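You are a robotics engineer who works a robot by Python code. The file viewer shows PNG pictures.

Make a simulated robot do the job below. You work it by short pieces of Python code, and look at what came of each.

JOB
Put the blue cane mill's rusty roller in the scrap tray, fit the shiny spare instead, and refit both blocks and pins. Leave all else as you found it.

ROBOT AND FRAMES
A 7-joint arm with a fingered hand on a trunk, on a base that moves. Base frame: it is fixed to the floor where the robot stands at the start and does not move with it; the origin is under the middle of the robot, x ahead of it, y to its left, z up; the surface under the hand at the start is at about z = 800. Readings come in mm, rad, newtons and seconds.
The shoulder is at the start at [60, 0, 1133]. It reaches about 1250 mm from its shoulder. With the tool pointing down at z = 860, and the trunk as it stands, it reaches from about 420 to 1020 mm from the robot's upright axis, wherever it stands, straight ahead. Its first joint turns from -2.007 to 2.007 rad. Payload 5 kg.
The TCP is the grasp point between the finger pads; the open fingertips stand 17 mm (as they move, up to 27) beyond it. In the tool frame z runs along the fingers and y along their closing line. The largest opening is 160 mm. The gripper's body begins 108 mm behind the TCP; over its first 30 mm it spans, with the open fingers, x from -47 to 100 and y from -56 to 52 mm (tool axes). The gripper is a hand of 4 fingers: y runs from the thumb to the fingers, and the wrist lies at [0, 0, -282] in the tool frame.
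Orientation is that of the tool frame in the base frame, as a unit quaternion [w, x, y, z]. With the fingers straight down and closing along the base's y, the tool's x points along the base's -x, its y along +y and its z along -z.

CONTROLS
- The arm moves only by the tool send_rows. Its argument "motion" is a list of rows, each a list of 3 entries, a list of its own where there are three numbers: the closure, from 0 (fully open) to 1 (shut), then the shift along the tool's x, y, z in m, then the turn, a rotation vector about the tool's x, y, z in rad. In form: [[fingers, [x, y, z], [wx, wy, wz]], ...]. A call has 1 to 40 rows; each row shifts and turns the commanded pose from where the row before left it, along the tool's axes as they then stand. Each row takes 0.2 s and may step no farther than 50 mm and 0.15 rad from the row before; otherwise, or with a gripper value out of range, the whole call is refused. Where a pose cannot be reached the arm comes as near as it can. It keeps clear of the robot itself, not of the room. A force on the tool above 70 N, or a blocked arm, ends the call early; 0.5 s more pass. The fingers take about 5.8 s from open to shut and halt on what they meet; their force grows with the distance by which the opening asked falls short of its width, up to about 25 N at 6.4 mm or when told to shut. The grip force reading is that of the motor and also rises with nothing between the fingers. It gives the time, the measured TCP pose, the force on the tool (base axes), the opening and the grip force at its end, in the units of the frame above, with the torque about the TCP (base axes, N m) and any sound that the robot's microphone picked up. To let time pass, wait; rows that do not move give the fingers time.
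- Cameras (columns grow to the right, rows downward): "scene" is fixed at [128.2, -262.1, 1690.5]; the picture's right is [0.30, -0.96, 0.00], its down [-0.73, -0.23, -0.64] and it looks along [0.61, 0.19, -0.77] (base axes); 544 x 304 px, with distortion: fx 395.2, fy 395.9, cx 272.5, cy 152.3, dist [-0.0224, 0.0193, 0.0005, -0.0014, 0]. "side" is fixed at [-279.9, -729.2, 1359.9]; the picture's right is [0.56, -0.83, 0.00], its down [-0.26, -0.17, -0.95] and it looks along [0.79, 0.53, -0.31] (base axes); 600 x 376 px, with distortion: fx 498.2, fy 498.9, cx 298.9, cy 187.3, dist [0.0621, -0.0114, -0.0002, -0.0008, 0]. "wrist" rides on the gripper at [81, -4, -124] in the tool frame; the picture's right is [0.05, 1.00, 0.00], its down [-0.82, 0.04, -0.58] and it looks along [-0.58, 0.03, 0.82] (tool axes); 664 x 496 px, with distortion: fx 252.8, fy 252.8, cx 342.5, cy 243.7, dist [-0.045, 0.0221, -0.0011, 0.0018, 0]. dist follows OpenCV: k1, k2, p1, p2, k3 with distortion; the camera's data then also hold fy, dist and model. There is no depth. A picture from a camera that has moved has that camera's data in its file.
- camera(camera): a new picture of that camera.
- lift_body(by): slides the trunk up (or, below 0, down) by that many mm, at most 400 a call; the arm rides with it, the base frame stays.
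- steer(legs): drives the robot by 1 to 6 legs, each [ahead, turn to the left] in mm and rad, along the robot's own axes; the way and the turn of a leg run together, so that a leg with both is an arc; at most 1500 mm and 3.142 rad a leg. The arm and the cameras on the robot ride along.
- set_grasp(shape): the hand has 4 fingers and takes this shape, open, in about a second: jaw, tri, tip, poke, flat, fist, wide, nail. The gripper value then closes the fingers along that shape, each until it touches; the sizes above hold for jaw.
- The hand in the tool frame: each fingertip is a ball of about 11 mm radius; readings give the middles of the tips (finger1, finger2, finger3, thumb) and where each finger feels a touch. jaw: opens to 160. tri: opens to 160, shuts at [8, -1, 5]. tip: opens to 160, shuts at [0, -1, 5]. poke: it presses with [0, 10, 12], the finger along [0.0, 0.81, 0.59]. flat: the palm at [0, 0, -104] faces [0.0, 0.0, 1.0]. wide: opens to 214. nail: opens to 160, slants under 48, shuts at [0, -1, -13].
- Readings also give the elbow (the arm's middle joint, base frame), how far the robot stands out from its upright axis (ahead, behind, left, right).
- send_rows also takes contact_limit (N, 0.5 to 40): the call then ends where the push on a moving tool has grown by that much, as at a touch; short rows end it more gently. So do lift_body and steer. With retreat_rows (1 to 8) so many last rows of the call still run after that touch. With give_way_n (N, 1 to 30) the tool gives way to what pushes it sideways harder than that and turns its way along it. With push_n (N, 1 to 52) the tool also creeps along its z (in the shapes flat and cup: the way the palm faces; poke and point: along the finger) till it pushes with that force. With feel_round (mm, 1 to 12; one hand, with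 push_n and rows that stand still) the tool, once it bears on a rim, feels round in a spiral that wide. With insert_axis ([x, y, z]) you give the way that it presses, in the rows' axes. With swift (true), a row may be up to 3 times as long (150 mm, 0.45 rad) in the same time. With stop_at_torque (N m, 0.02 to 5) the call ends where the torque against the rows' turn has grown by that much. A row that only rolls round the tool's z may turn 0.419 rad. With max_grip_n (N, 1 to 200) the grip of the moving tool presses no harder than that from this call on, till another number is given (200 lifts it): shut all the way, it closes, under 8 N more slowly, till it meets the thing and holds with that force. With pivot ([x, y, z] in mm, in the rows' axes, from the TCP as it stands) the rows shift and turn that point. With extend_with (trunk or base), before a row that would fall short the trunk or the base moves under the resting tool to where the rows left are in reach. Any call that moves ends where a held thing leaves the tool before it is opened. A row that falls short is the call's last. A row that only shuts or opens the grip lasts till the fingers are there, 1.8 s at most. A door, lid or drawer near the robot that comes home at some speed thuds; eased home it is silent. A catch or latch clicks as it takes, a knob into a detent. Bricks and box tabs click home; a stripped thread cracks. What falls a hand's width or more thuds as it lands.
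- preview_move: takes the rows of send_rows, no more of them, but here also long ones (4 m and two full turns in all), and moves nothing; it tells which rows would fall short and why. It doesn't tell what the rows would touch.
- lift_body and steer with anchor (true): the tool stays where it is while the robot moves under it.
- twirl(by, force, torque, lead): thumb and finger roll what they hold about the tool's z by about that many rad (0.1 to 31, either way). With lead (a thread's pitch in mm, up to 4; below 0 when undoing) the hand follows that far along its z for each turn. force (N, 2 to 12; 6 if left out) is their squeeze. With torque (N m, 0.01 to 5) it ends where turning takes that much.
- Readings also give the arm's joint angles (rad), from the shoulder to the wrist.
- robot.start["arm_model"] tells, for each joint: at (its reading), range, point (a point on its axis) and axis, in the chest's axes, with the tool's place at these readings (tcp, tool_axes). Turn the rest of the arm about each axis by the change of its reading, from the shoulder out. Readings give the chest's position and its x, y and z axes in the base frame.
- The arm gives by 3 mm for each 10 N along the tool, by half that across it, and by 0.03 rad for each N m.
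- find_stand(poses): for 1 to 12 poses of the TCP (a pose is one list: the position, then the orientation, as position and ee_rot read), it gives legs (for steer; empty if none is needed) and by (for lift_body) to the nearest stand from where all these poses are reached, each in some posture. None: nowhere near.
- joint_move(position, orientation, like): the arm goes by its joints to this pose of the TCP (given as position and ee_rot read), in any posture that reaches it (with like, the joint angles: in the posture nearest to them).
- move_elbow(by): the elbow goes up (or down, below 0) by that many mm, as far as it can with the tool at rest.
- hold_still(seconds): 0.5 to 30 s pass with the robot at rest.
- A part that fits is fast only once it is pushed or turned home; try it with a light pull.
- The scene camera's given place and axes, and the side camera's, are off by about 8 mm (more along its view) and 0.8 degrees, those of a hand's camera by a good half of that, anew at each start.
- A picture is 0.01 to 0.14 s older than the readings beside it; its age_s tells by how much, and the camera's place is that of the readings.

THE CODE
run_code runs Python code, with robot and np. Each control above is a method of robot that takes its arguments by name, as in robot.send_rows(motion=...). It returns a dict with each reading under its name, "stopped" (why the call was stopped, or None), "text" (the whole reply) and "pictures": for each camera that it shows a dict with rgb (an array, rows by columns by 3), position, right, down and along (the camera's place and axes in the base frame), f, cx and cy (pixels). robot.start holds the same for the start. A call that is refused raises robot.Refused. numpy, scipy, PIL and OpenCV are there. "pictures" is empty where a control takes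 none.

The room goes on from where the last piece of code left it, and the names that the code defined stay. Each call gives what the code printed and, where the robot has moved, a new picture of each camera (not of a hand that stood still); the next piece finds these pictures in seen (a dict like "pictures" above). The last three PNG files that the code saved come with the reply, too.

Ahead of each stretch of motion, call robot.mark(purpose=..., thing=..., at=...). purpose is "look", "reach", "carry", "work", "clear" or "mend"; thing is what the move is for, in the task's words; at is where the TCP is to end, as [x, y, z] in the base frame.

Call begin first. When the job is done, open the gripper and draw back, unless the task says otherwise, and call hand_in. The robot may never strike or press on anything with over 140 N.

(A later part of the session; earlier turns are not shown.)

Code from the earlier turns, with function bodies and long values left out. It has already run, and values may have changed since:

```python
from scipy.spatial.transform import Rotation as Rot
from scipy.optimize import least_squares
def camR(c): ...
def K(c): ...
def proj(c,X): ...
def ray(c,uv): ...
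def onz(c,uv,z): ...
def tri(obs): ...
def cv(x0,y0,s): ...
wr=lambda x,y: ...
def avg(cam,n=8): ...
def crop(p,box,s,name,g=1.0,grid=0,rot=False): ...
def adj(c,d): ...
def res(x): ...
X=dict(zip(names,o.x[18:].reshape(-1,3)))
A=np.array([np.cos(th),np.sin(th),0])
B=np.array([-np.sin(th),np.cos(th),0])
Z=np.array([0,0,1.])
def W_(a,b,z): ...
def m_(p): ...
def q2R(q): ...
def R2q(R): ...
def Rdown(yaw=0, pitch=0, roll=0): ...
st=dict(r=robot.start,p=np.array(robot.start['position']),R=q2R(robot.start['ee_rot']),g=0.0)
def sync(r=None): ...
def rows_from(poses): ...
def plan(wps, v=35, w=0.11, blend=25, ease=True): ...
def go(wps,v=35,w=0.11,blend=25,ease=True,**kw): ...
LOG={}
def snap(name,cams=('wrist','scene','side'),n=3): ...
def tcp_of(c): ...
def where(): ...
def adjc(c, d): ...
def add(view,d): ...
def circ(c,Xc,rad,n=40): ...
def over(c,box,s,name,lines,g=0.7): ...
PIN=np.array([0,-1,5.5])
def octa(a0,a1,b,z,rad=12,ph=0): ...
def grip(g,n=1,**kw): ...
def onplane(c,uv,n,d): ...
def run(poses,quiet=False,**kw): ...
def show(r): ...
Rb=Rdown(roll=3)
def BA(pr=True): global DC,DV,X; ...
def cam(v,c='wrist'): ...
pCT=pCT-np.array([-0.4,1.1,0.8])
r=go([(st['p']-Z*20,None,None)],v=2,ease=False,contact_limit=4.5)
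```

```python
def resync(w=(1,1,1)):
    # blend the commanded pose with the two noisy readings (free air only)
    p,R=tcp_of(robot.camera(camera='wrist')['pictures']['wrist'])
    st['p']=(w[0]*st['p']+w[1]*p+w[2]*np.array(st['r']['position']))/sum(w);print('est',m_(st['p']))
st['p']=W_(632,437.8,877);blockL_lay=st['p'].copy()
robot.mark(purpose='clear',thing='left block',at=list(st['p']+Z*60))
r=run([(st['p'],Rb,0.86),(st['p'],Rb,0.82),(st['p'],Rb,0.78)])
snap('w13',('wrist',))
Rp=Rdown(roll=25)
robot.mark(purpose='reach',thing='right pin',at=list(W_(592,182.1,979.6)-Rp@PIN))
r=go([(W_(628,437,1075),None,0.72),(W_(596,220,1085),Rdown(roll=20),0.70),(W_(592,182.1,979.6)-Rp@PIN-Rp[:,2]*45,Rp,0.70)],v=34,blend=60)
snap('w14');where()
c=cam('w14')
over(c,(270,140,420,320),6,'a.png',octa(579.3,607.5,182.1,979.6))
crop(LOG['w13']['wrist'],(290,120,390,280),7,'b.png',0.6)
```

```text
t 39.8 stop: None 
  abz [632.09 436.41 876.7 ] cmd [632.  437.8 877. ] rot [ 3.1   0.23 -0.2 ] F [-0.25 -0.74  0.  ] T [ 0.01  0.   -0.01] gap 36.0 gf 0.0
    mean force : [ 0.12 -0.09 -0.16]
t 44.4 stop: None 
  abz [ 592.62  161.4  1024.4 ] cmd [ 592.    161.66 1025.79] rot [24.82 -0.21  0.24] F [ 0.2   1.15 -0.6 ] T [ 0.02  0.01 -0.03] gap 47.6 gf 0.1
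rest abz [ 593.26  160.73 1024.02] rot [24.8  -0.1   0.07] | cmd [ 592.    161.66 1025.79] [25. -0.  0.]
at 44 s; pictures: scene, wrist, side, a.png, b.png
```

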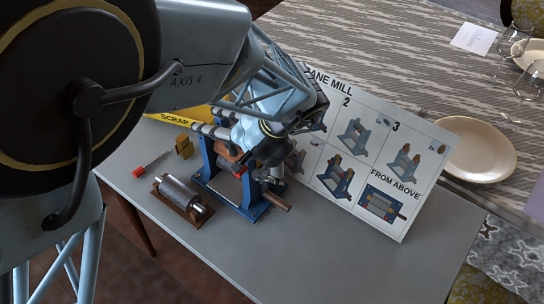

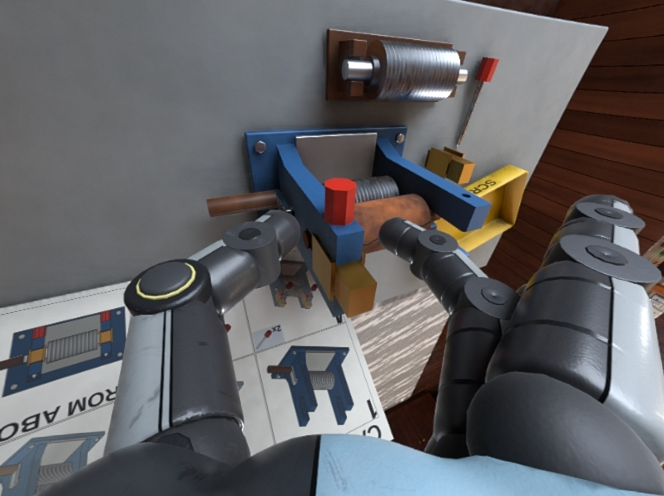

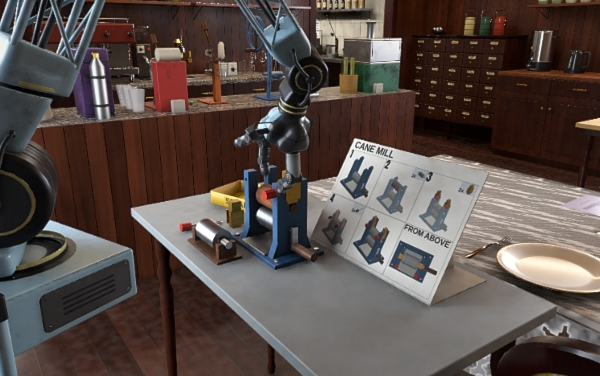

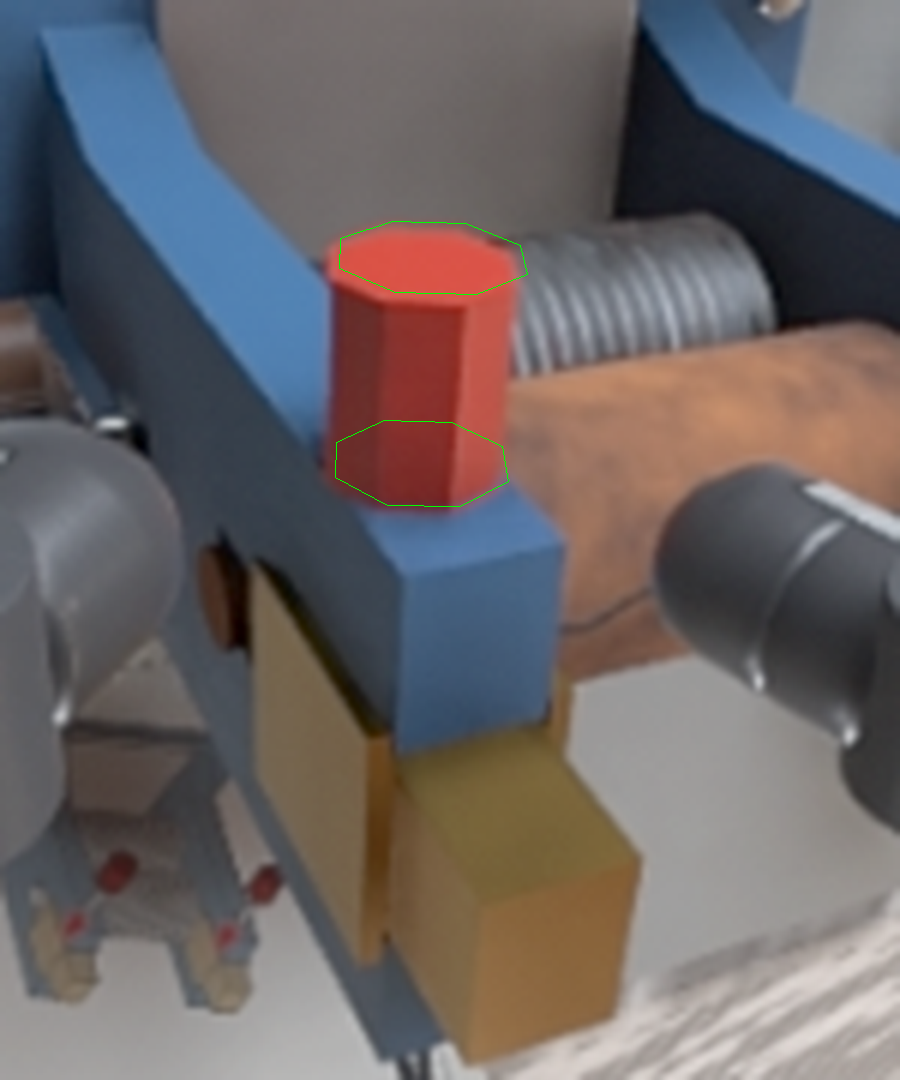

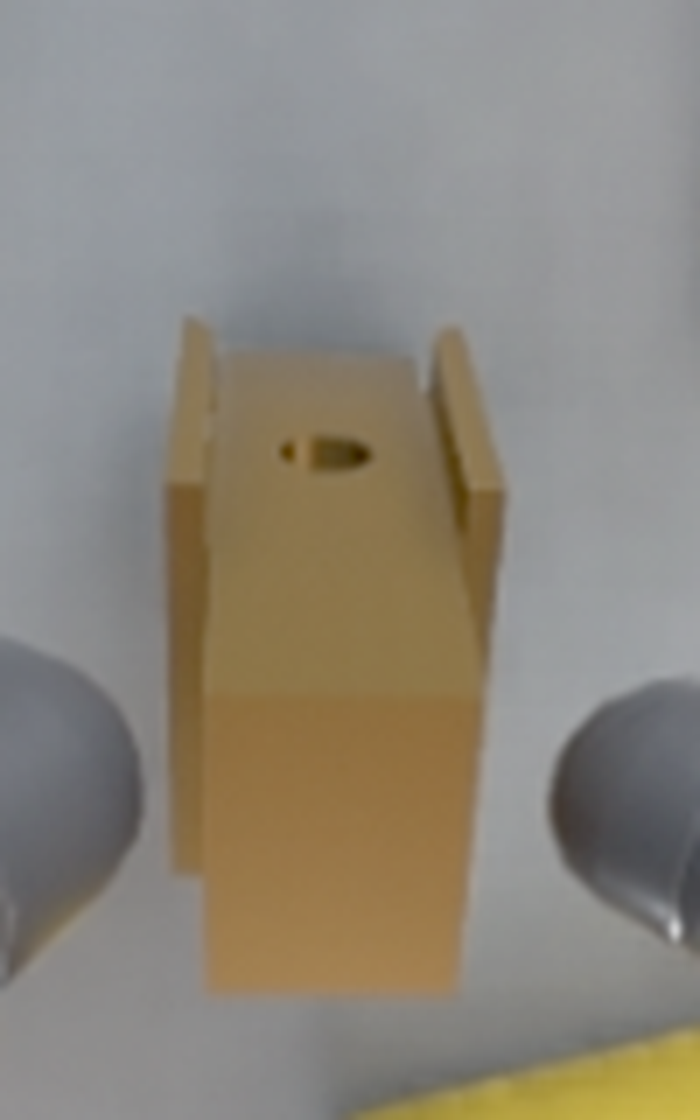

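```python
resync()
r=go([(W_(592,181.6,979.6)-Rp@PIN,Rp,0.80)],v=12)
r=grip(1.0,3,max_grip_n=16)
pinR_home=st['p'].copy()
snap('w15',('wrist',));where()
robot.mark(purpose='work',thing='right pin',at=list(st['p']-A*71))
r=go([(st['p']-A*71,None,None)],v=6,contact_limit=14);print(r['fingertips'])
snap('w16');where()
crop(LOG['w15']['wrist'],(260,190,420,400),5,'a.png',0.7)
crop(LOG['w16']['wrist'],(260,190,420,400),5,'b.png',0.7)
c=cam('w12');crop(c,(380,0,470,180),6,'c.png',0.8)
c=cam('w8');a_=cv(260,180,5)
print(m_(onz(c,a_(351,806),807.5)),m_(onz(c,a_(381,415),825)),m_(onz(c,a_(394,219),827)))
```

```text
est [ 592.63  161.26 1024.74]
t 46.1 stop: None 
  abz [592.4  180.38 983.5 ] cmd [592.   180.18 985.01] rot [24.57 -0.14  0.13] F [ 0.32  0.01 -0.2 ] T [-0.01  0.01  0.02] gap 32.9 gf 0.1
t 48.0 stop: None 
  abz [592.53 180.32 983.3 ] cmd [592.   180.18 985.01] rot [24.57 -0.14  0.13] F [-0.57  0.1   0.7 ] T [-0.03  0.04  0.02] gap 20.8 gf 15.5
    mean force : [ 0.26  0.07 -0.02]
    touch : [None, [-0.2, 10.0, 5.2], None, [-0.1, -12.2, 4.1]]
[[30.1, 104.4, -0.1], [-0.4, 17.4, 5.4], [-29.9, 103.7, 0.3], [0.0, -22.3, 2.9]]
rest abz [593.69 181.07 983.65] rot [24.71 -0.12  0.02] | cmd [592.   180.18 985.01] [25. -0.  0.]
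t 51.6 stop: None 
  abz [521.16 180.13 982.8 ] cmd [521.   180.18 985.01] rot [24.81 -0.1   0.11] F [-0.13  0.06  0.5 ] T [ 0.01 -0.03  0.  ] gap 20.8 gf 16.3
    touch : [None, [0.2, 10.7, 5.5], None, [0.5, -11.9, 3.8]]
[[30.4, 94.0, 4.2], [-0.4, 17.4, 5.4], [-30.4, 94.2, 4.9], [0.0, -22.3, 2.9]]
rest abz [521.54 180.67 981.62] rot [24.65 -0.14  0.02] | cmd [521.   180.18 985.01] [25. -0.  0.]
[615.43 488.78 807.5 ] [517.06 490.58 825.  ] [488.95 491.01 827.  ]
at 52 s; pictures: scene, wrist, side, a.png, b.png, c.png
```

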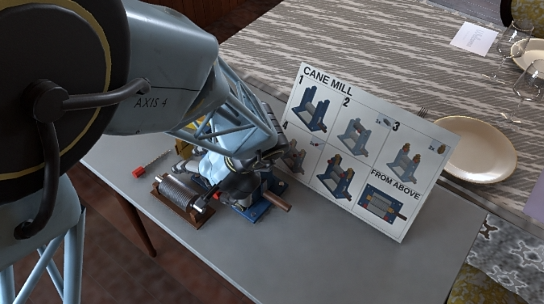

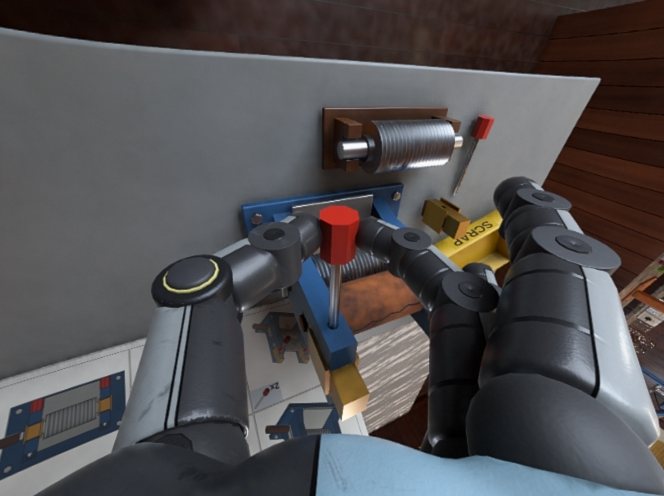

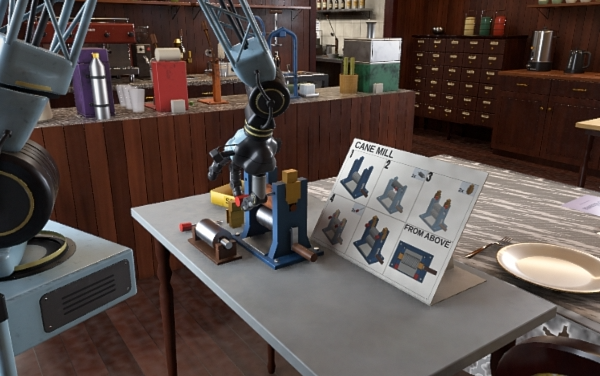

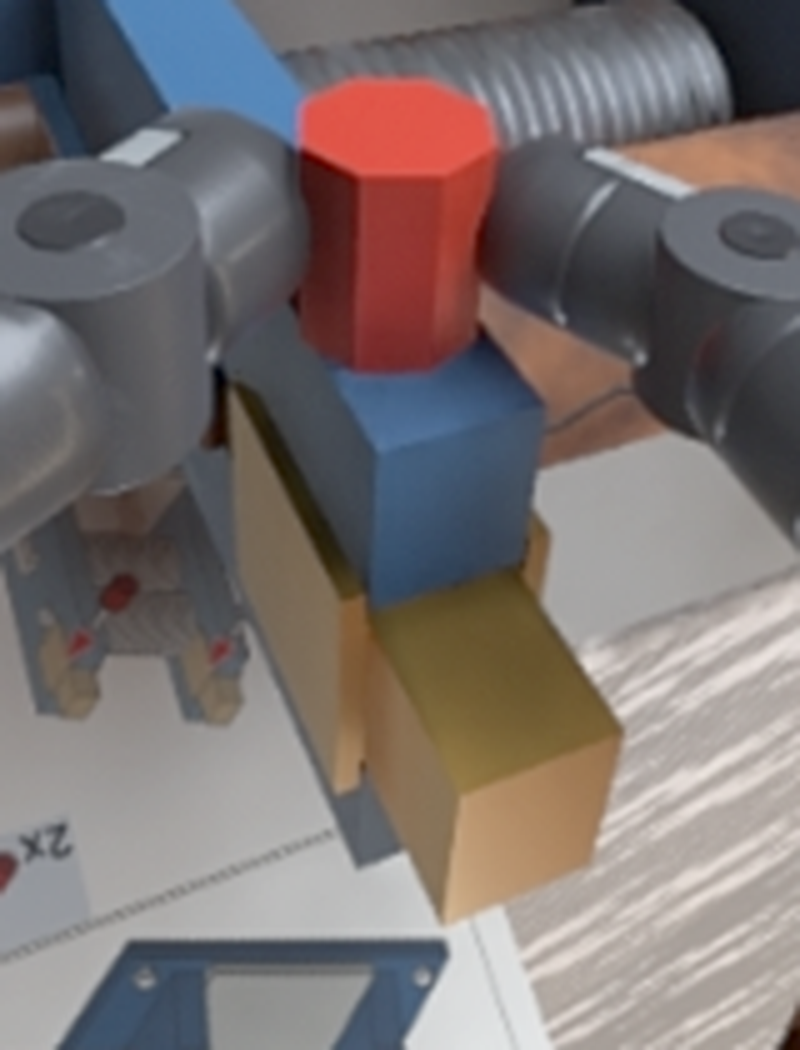

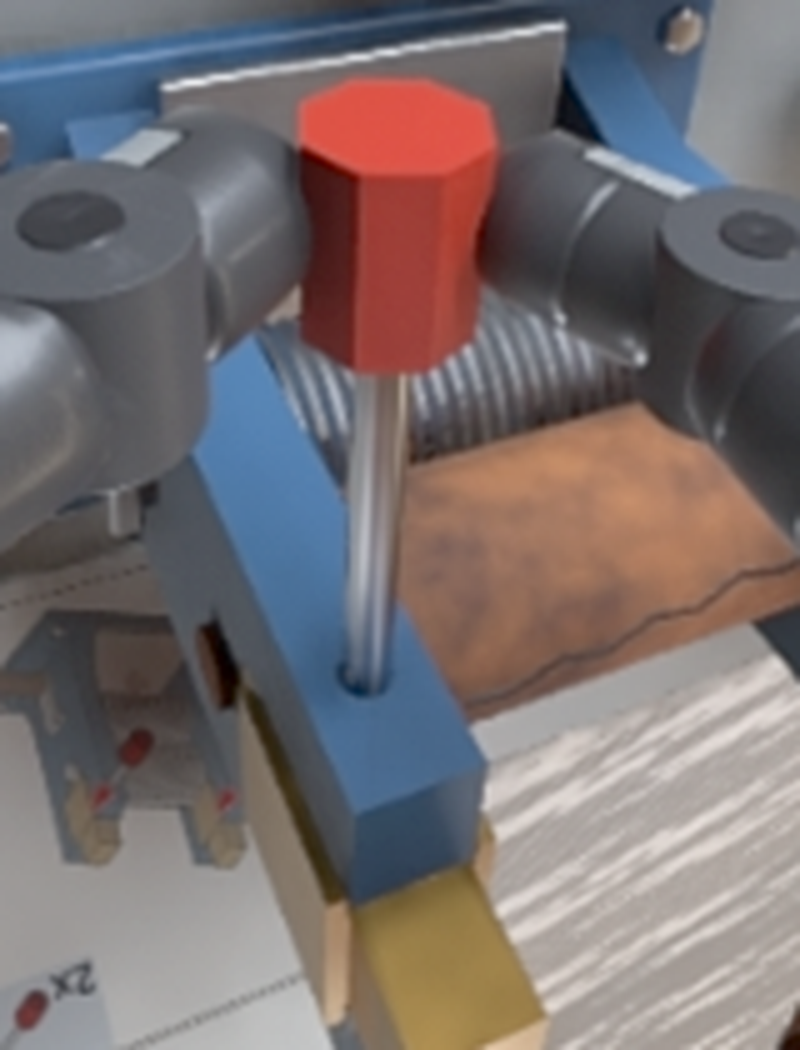

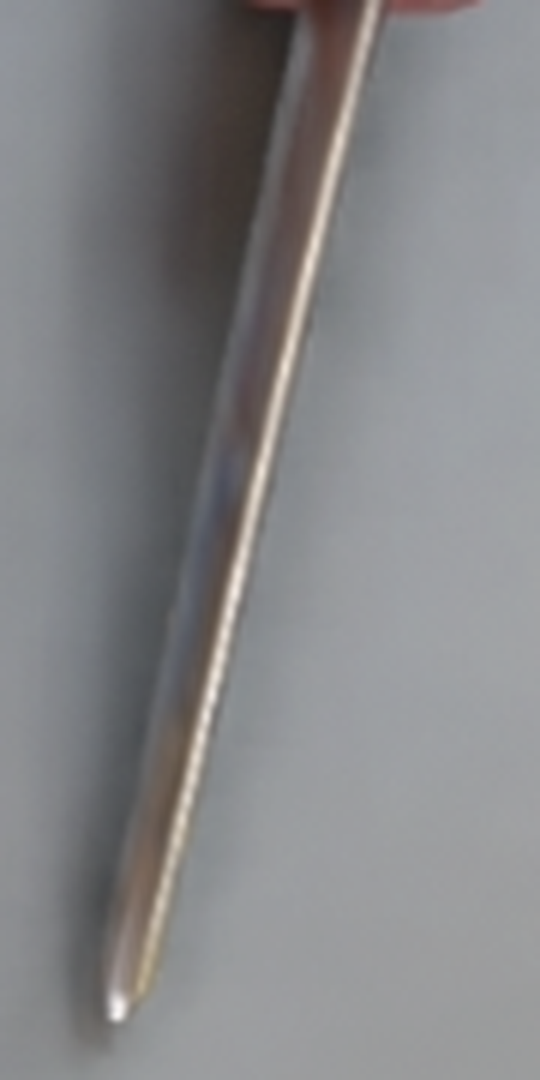

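```python
c=cam('w12');a_=cv(380,0,6);print('tip',m_(onz(c,a_(118,1022),807.5)),'head',m_(onz(c,a_(340,8),820)))
piv=W_(612,181.8,979);p0=st['p'].copy();Rk=st['R'].copy()
ps=[]
for k in range(1,15):
    Q=Rot.from_rotvec(-B*np.radians(0.6*k)).as_matrix();ps.append((piv+Q@(p0-piv),Q@Rk,1.0))
r=run(ps,contact_limit=1.5)
snap('w17');where()
crop(LOG['w17']['wrist'],(260,190,420,400),5,'b.png',0.7)
```

```text
tip [614.3  488.17 807.5 ] head [517.26 488.11 820.  ]
t 54.0 stop: stopped in row 10: the force on the tool changed by as much as was asked; the commanded pose now lies on the row's line, as far along as the tool got 
  abz [521.19 182.29 975.4 ] cmd [520.87 180.18 975.39] rot [24.58 -4.61  1.17] F [-0.76  0.03  2.1 ] T [-0.02  0.   -0.02] gap 20.7 gf 16.0
    touch : [None, [0.0, 11.6, 5.6], None, [-0.1, -12.0, 4.0]]
rest abz [520.19 181.6  975.82] rot [24.67 -4.61  0.96] | cmd [520.87 180.18 975.39] [24.98 -5.9   1.31]
at 54 s; pictures: scene, wrist, side, b.png
```

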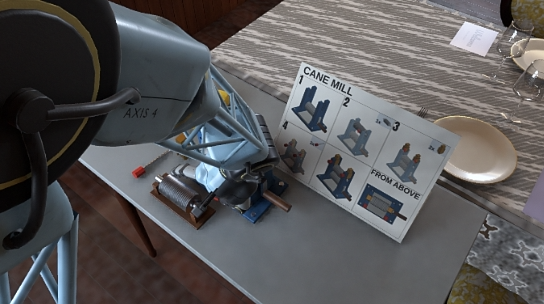

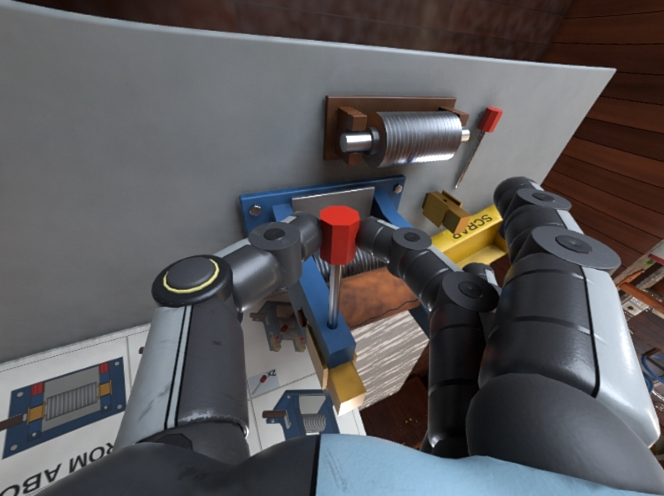

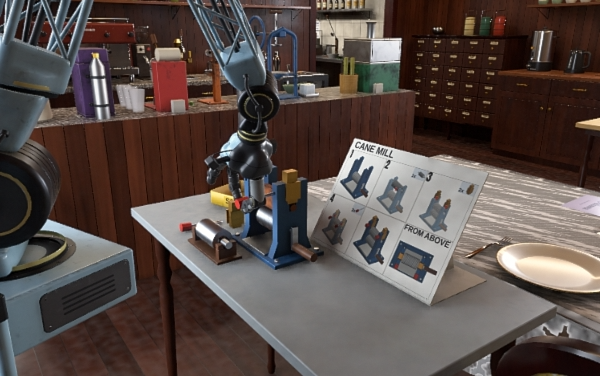

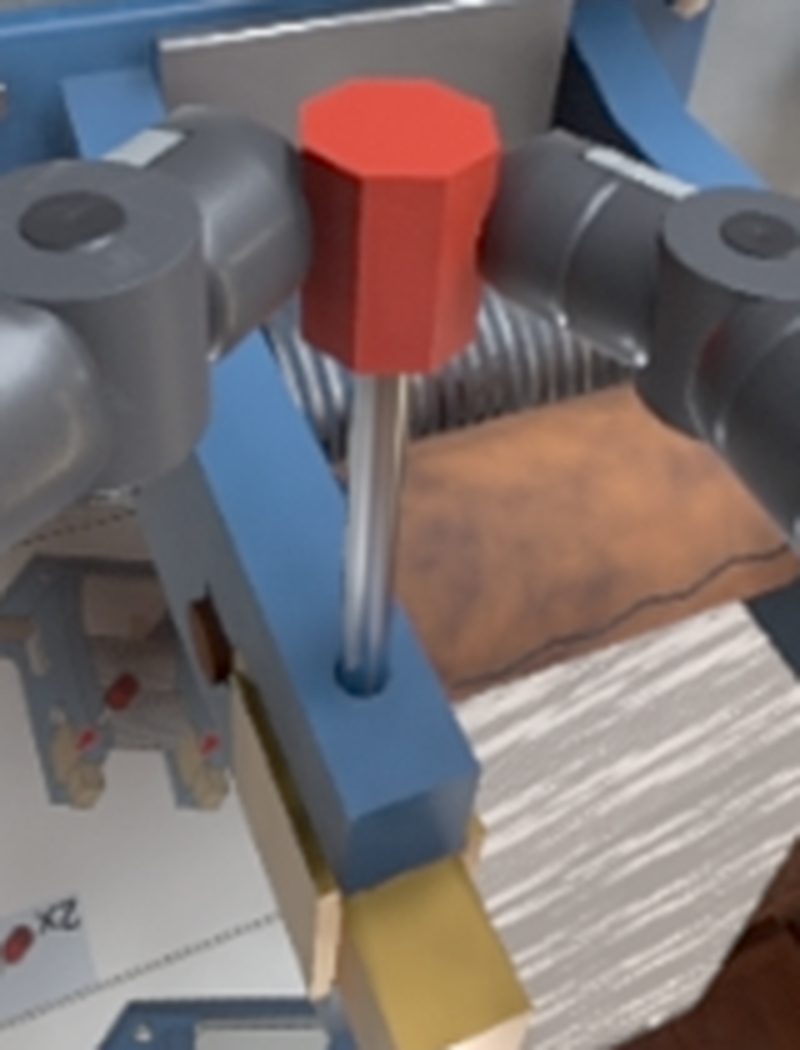

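```python
st['R']=Rot.from_rotvec(-B*np.radians(4.6)).as_matrix()@Rk;st['p']=W_(520.8,181.3,975.6)
pinR_hang=(st['p'].copy(),st['R'].copy())
robot.mark(purpose='clear',thing='right pin',at=list(st['p']-st['R'][:,2]*50))
r=run([(st['p'],st['R'],g) for g in (0.86,0.82,0.76)])
snap('w18',('wrist',))
crop(LOG['w18']['wrist'],(260,190,420,400),5,'b.png',0.7)
```

```text
t 56.0 stop: None 
  abz [521.32 182.23 975.5 ] cmd [520.8 181.3 975.6] rot [25.01 -5.    1.15] F [0.09 0.04 0.6 ] T [-0.01  0.04  0.03] gap 39.9 gf 0.1
    mean force : [-0.14 -0.17  0.39]
at 56 s; pictures: scene, wrist, side, b.png
```

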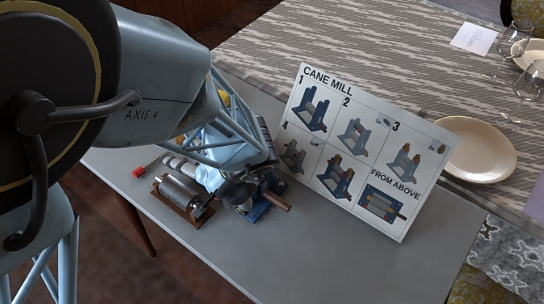

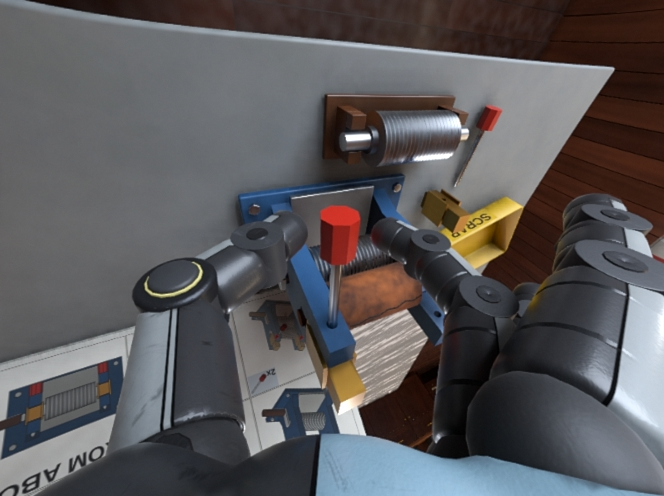

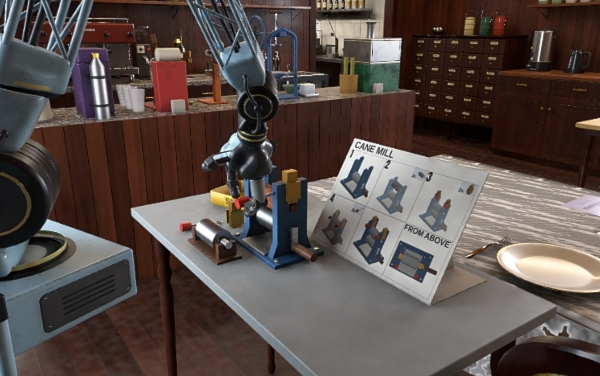

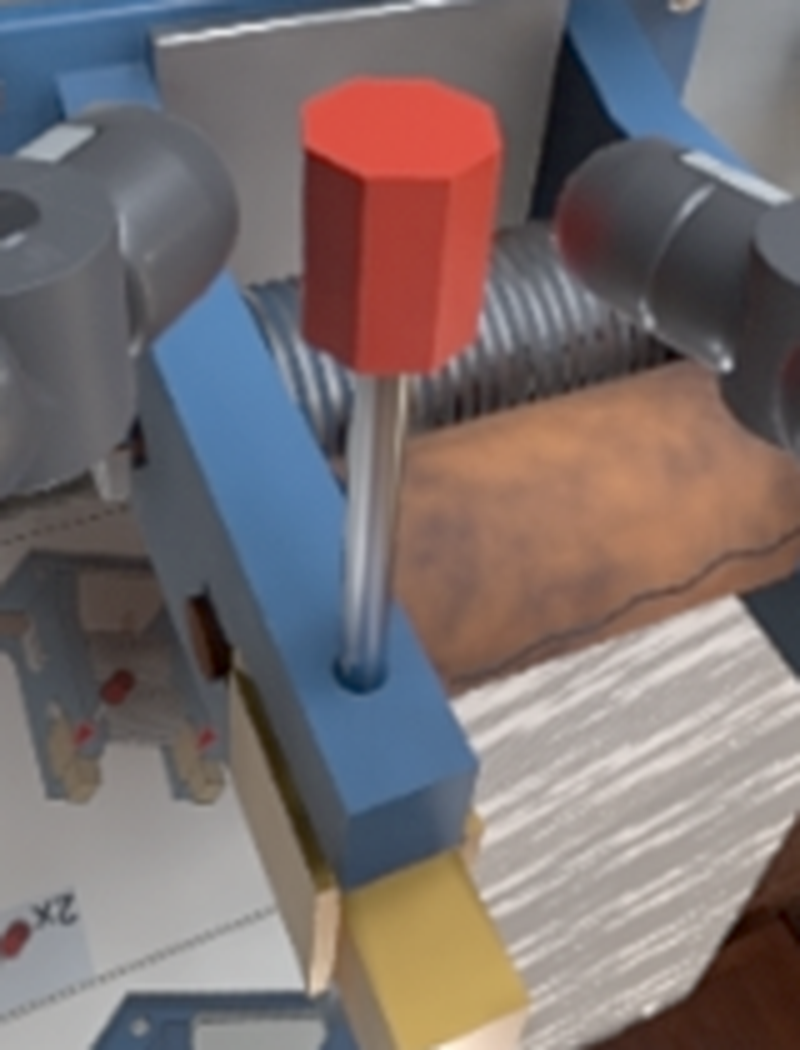

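```python
robot.mark(purpose='reach',thing='right block',at=list(W_(652.6,182,1016)-Rb@PIN))
r=go([(st['p']-st['R'][:,2]*45,None,0.72),(W_(590,175,1072),Rdown(roll=8),0.72),(W_(652.6,181.8,1048)-Rb@PIN,Rb,0.72)],v=26,w=0.1,blend=40)
snap('w19');where();resync()
def box(a0,a1,b0,b1,z): return np.array([W_(a0,b0,z),W_(a1,b0,z),W_(a1,b1,z),W_(a0,b1,z),W_(a0,b0,z)])
c=cam('w19')
over(c,(270,110,420,290),6,'a.png',[box(637.6,667.6,171.1,192.7,1028),box(608,635.3,171.1,192.7,1001.7),box(669.8,697.1,171.1,192.7,1001.7)])
```

```text
t 58.5 stop: None 
  abz [ 651.63  183.19 1057.  ] cmd [ 652.6   182.51 1053.54] rot [ 3.05 -0.72 -0.09] F [ 0.04 -0.09  0.9 ] T [ 0.    0.   -0.01] gap 45.6 gf 0.0
rest abz [ 650.93  184.65 1056.81] rot [ 3.02 -0.72 -0.16] | cmd [ 652.6   182.51 1053.54] [ 3. -0. -0.]
est [ 651.72  183.45 1055.78]
at 59 s; pictures: scene, wrist, side, a.png
```

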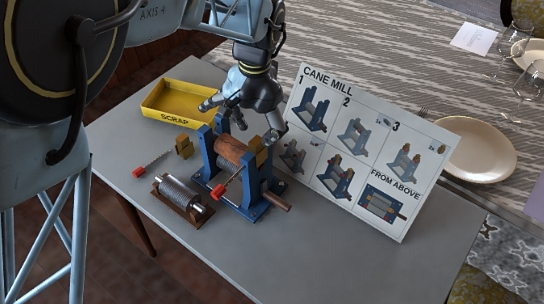

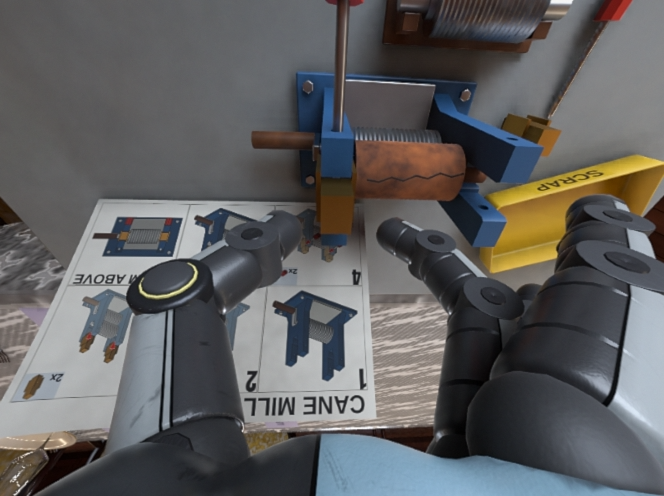

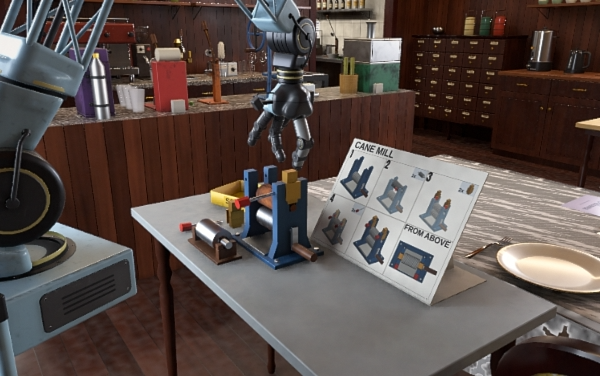

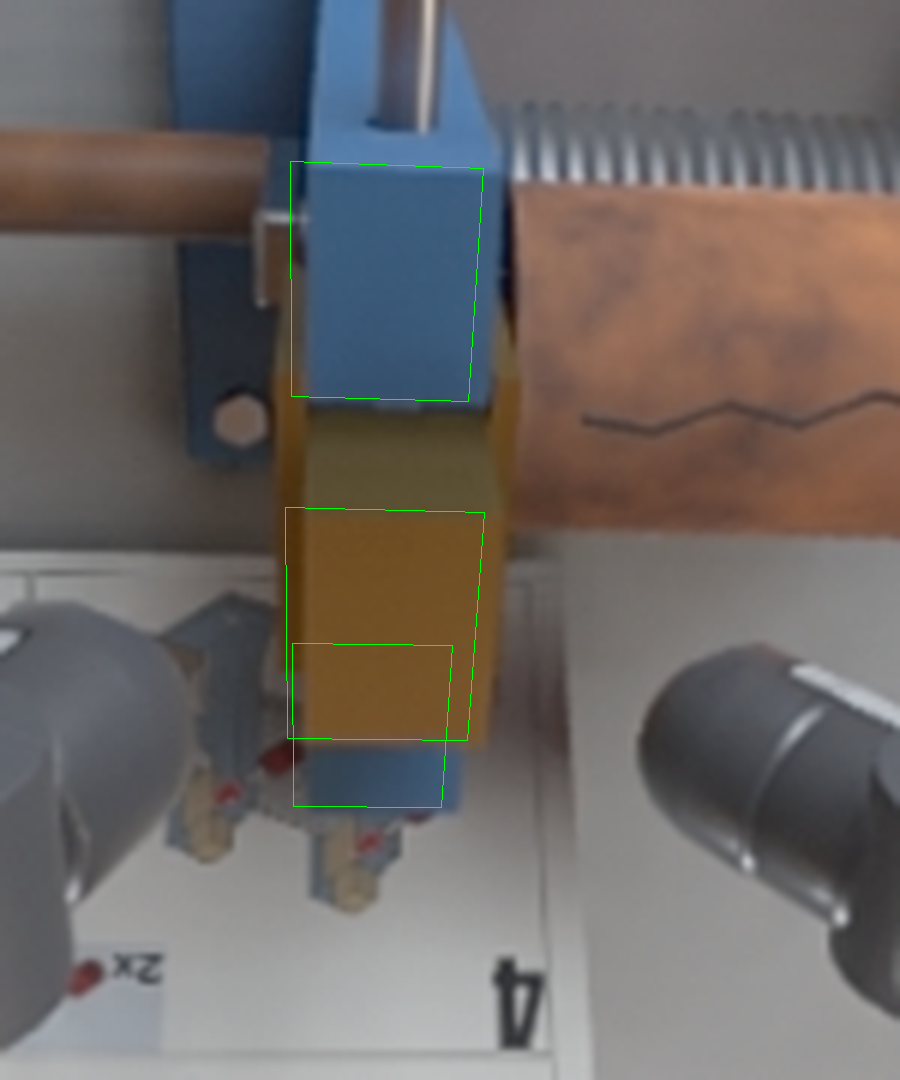

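```python
def loc(view,pts,rs=0.0015):
    c0=LOG[view]['wrist'];Xs=np.array([p for p,uv in pts]);uv=np.array([uv for p,uv in pts])
    f=lambda d:np.r_[((proj(adjc(c0,DC['wrist']+d),Xs)-uv)/.3).ravel(),d[:3]/1.0,d[3:]/rs]
    o=least_squares(f,np.zeros(6),x_scale=[1,1,1,.002,.002,.002]);DV[(view,'wrist')]=o.x
    p,R=tcp_of(adjc(c0,o.x));print(view,'loc',m_(p),np.degrees(m_(Rot.from_matrix(R@Rdown().T).as_rotvec())),'rms px',.3*np.sqrt(np.mean(o.fun[:-6]**2)));return p,R
b_=cv(270,110,6)
p,R=loc('w19',[(W_(608,171.1,1001.7),b_(309,165)),(W_(608,192.7,1001.7),b_(502,172)),(W_(635.3,171.1,1001.7),b_(309,402)),(W_(635.3,192.7,1001.7),b_(488,407)),(W_(697.1,171.1,1001.7),b_(310,812)),(W_(697.1,192.7,1001.7),b_(459,813)),(X['boltBR'],b_(240,419))])
st['p']=(p+st['p'])/2;st['R']=Rdown(roll=3,pitch=-0.75)
r=go([(W_(652.6,181.9,1016)-Rb@PIN,Rb,0.80)],v=12)
r=grip(1.0,3,max_grip_n=16)
blockR_home=st['p'].copy()
snap('w20',('wrist',));where()
robot.mark(purpose='carry',thing='right block',at=list(W_(600,10,877)))
r=go([(st['p']+Z*70,None,None)],v=8,contact_limit=9);print(r['fingertips'])
snap('w21');where()
crop(LOG['w20']['wrist'],(270,130,420,310),6,'a.png',0.7)
crop(LOG['w21']['wrist'],(290,120,390,280),7,'b.png',0.6)
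crop(LOG['w21']['side'],(220,120,320,220),9,'c.png',0.7)
```

```text
w19 loc [ 650.78  182.47 1055.8 ] [ 3.02 -0.74 -0.21] rms px 0.16613603125147533
t 60.2 stop: None 
  abz [ 653.45  182.92 1021.1 ] cmd [ 652.6   182.61 1021.54] rot [ 2.94 -0.15  0.25] F [-0.18  0.47 -0.7 ] T [-0.03  0.01  0.  ] gap 31.4 gf 0.1
t 62.8 stop: None 
  abz [ 652.23  182.46 1021.7 ] cmd [ 652.6   182.61 1021.54] rot [ 2.92 -0.04  0.25] F [0.72 0.92 0.4 ] T [-0.01 -0.01 -0.02] gap 17.0 gf 16.0
    mean force : [ 0.03 -0.36  0.03]
    touch : [None, [0.3, 11.1, 5.6], None, [-0.2, -10.2, 4.6]]
[[30.4, 95.3, 4.4], [0.8, 17.3, 6.2], [-30.7, 95.4, 5.0], [0.1, -21.0, 4.5]]
rest abz [ 652.66  183.58 1021.08] rot [ 2.98 -0.08  0.01] | cmd [ 652.6   182.61 1021.54] [ 3. -0. -0.]
t 66.3 stop: None 
  abz [ 652.53  182.25 1091.  ] cmd [ 652.6   182.61 1091.54] rot [ 2.92 -0.04  0.25] F [ 0.42 -0.27 -4.6 ] T [-0.04  0.01 -0.04] gap 17.1 gf 16.0
    touch : [None, [0.7, 11.4, 6.0], None, [0.6, -11.1, 4.4]]
[[30.0, 94.6, 4.7], [0.8, 17.3, 6.2], [-29.8, 95.2, 4.4], [0.1, -21.0, 4.5]]
rest abz [ 651.67  182.8  1092.27] rot [ 2.87 -0.15  0.09] | cmd [ 652.6   182.61 1091.54] [ 3. -0. -0.]
at 66 s; pictures: scene, wrist, side, a.png, b.png, c.png
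```

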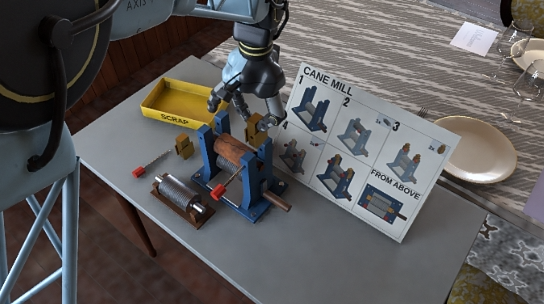

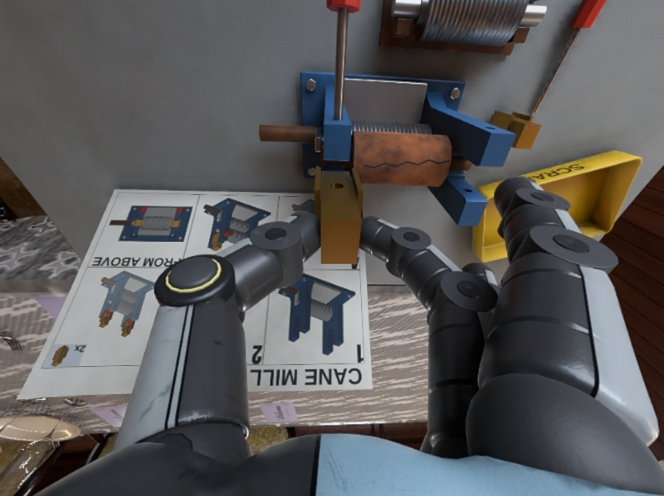

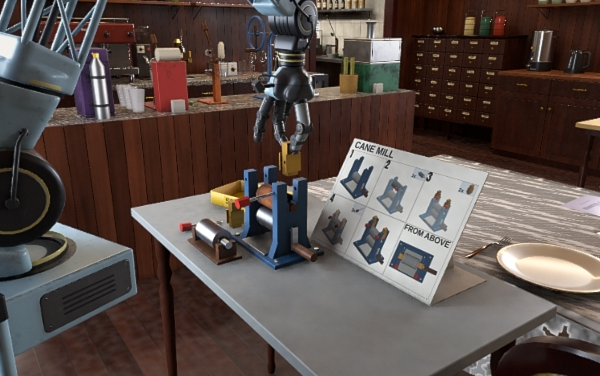

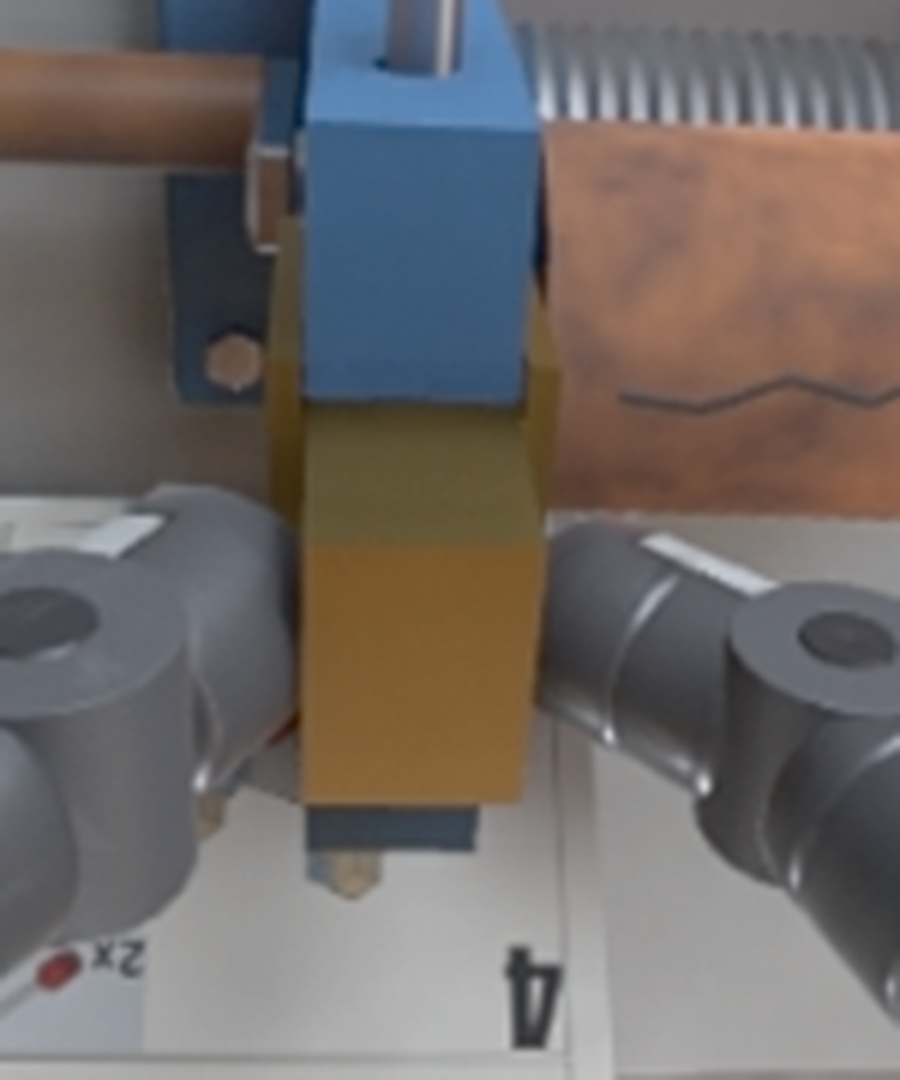

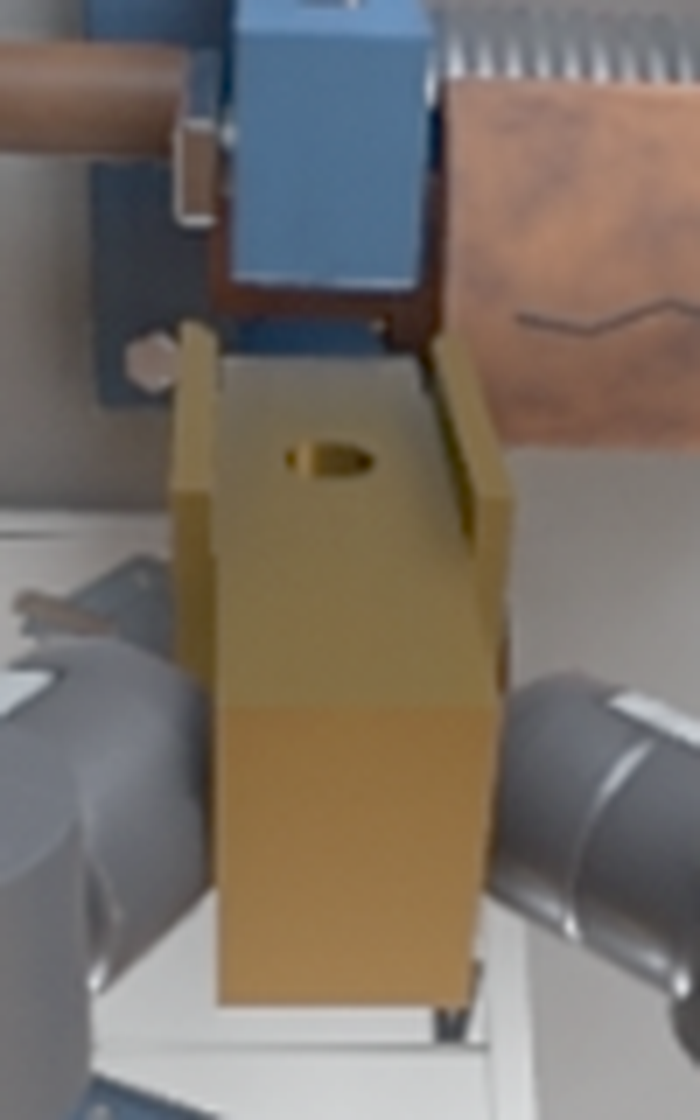

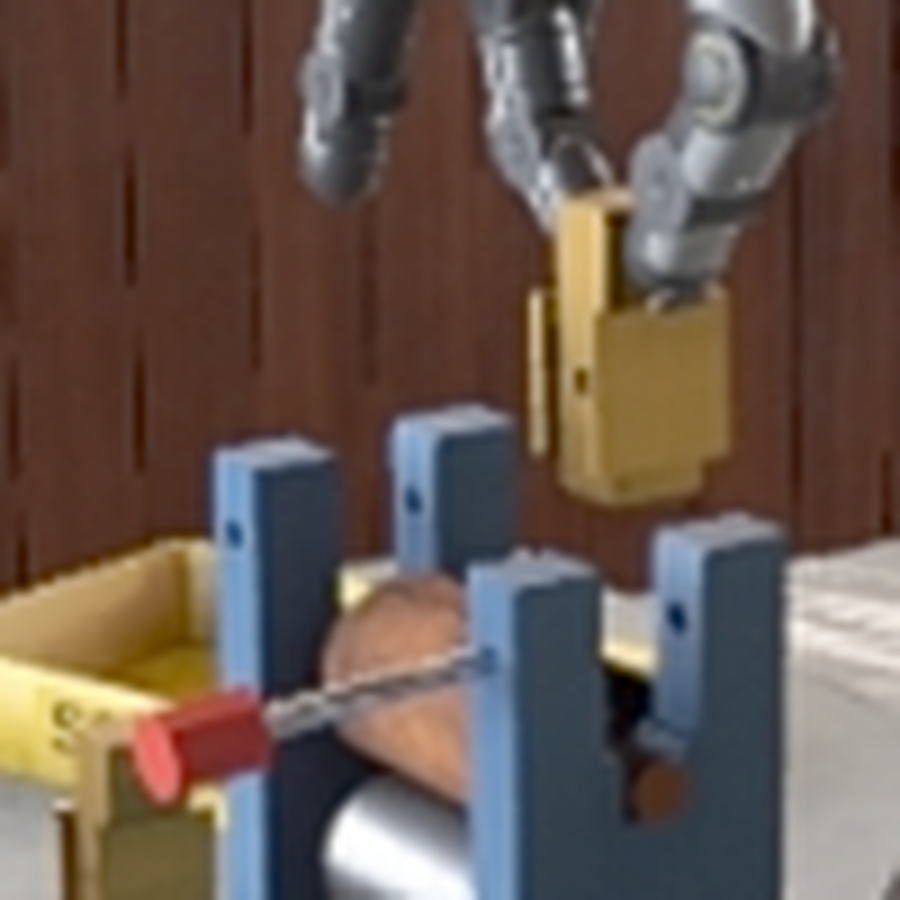

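```python
robot.mark(purpose='carry',thing='right block',at=list(W_(625,0,876)))
r=go([(W_(630,0,1098),None,None),(W_(625,0,886),None,None)],v=28,blend=60)
r=go([(st['p']-Z*18,None,None)],v=2,ease=False,contact_limit=4.5);print(r['fingertips'])
snap('w22');where()
crop(LOG['w22']['wrist'],(290,120,390,280),7,'a.png',0.6)
crop(LOG['w21']['wrist'],(300,100,520,240),5,'b.png',0.6)
crop(LOG['w22']['side'],(170,150,330,280),7,'c.png',0.7)
```

```text
t 70.2 stop: None 
  abz [626.38  -0.78 885.7 ] cmd [625.  -0. 886.] rot [2.9  0.07 0.13] F [-0.24 -0.2  -5.  ] T [ 0.03  0.02 -0.03] gap 17.1 gf 16.1
    touch : [None, [-0.1, 10.7, 6.1], None, [0.0, -10.6, 4.9]]
t 72.4 stop: stopped in row 9: the force on the tool changed by as much as was asked; the commanded pose now lies on the row's line, as far along as the tool got 
  abz [626.14  -1.83 874.2 ] cmd [625.   -0.  874.2] rot [2.9  0.07 0.13] F [ 0.75  0.29 -3.8 ] T [-0.04 -0.04 -0.01] gap 16.4 gf 16.1
    touch : [None, [0.1, 10.6, 6.3], None, [0.4, -11.6, 5.0]]
[[30.0, 94.6, 4.7], [0.8, 17.3, 6.2], [-29.8, 95.2, 4.4], [0.1, -21.0, 4.5]]
rest abz [625.93  -0.36 873.73] rot [ 2.9   0.02 -0.02] | cmd [625.   -0.  874.2] [ 3. -0. -0.]
at 72 s; pictures: scene, wrist, side, a.png, b.png, c.png
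```

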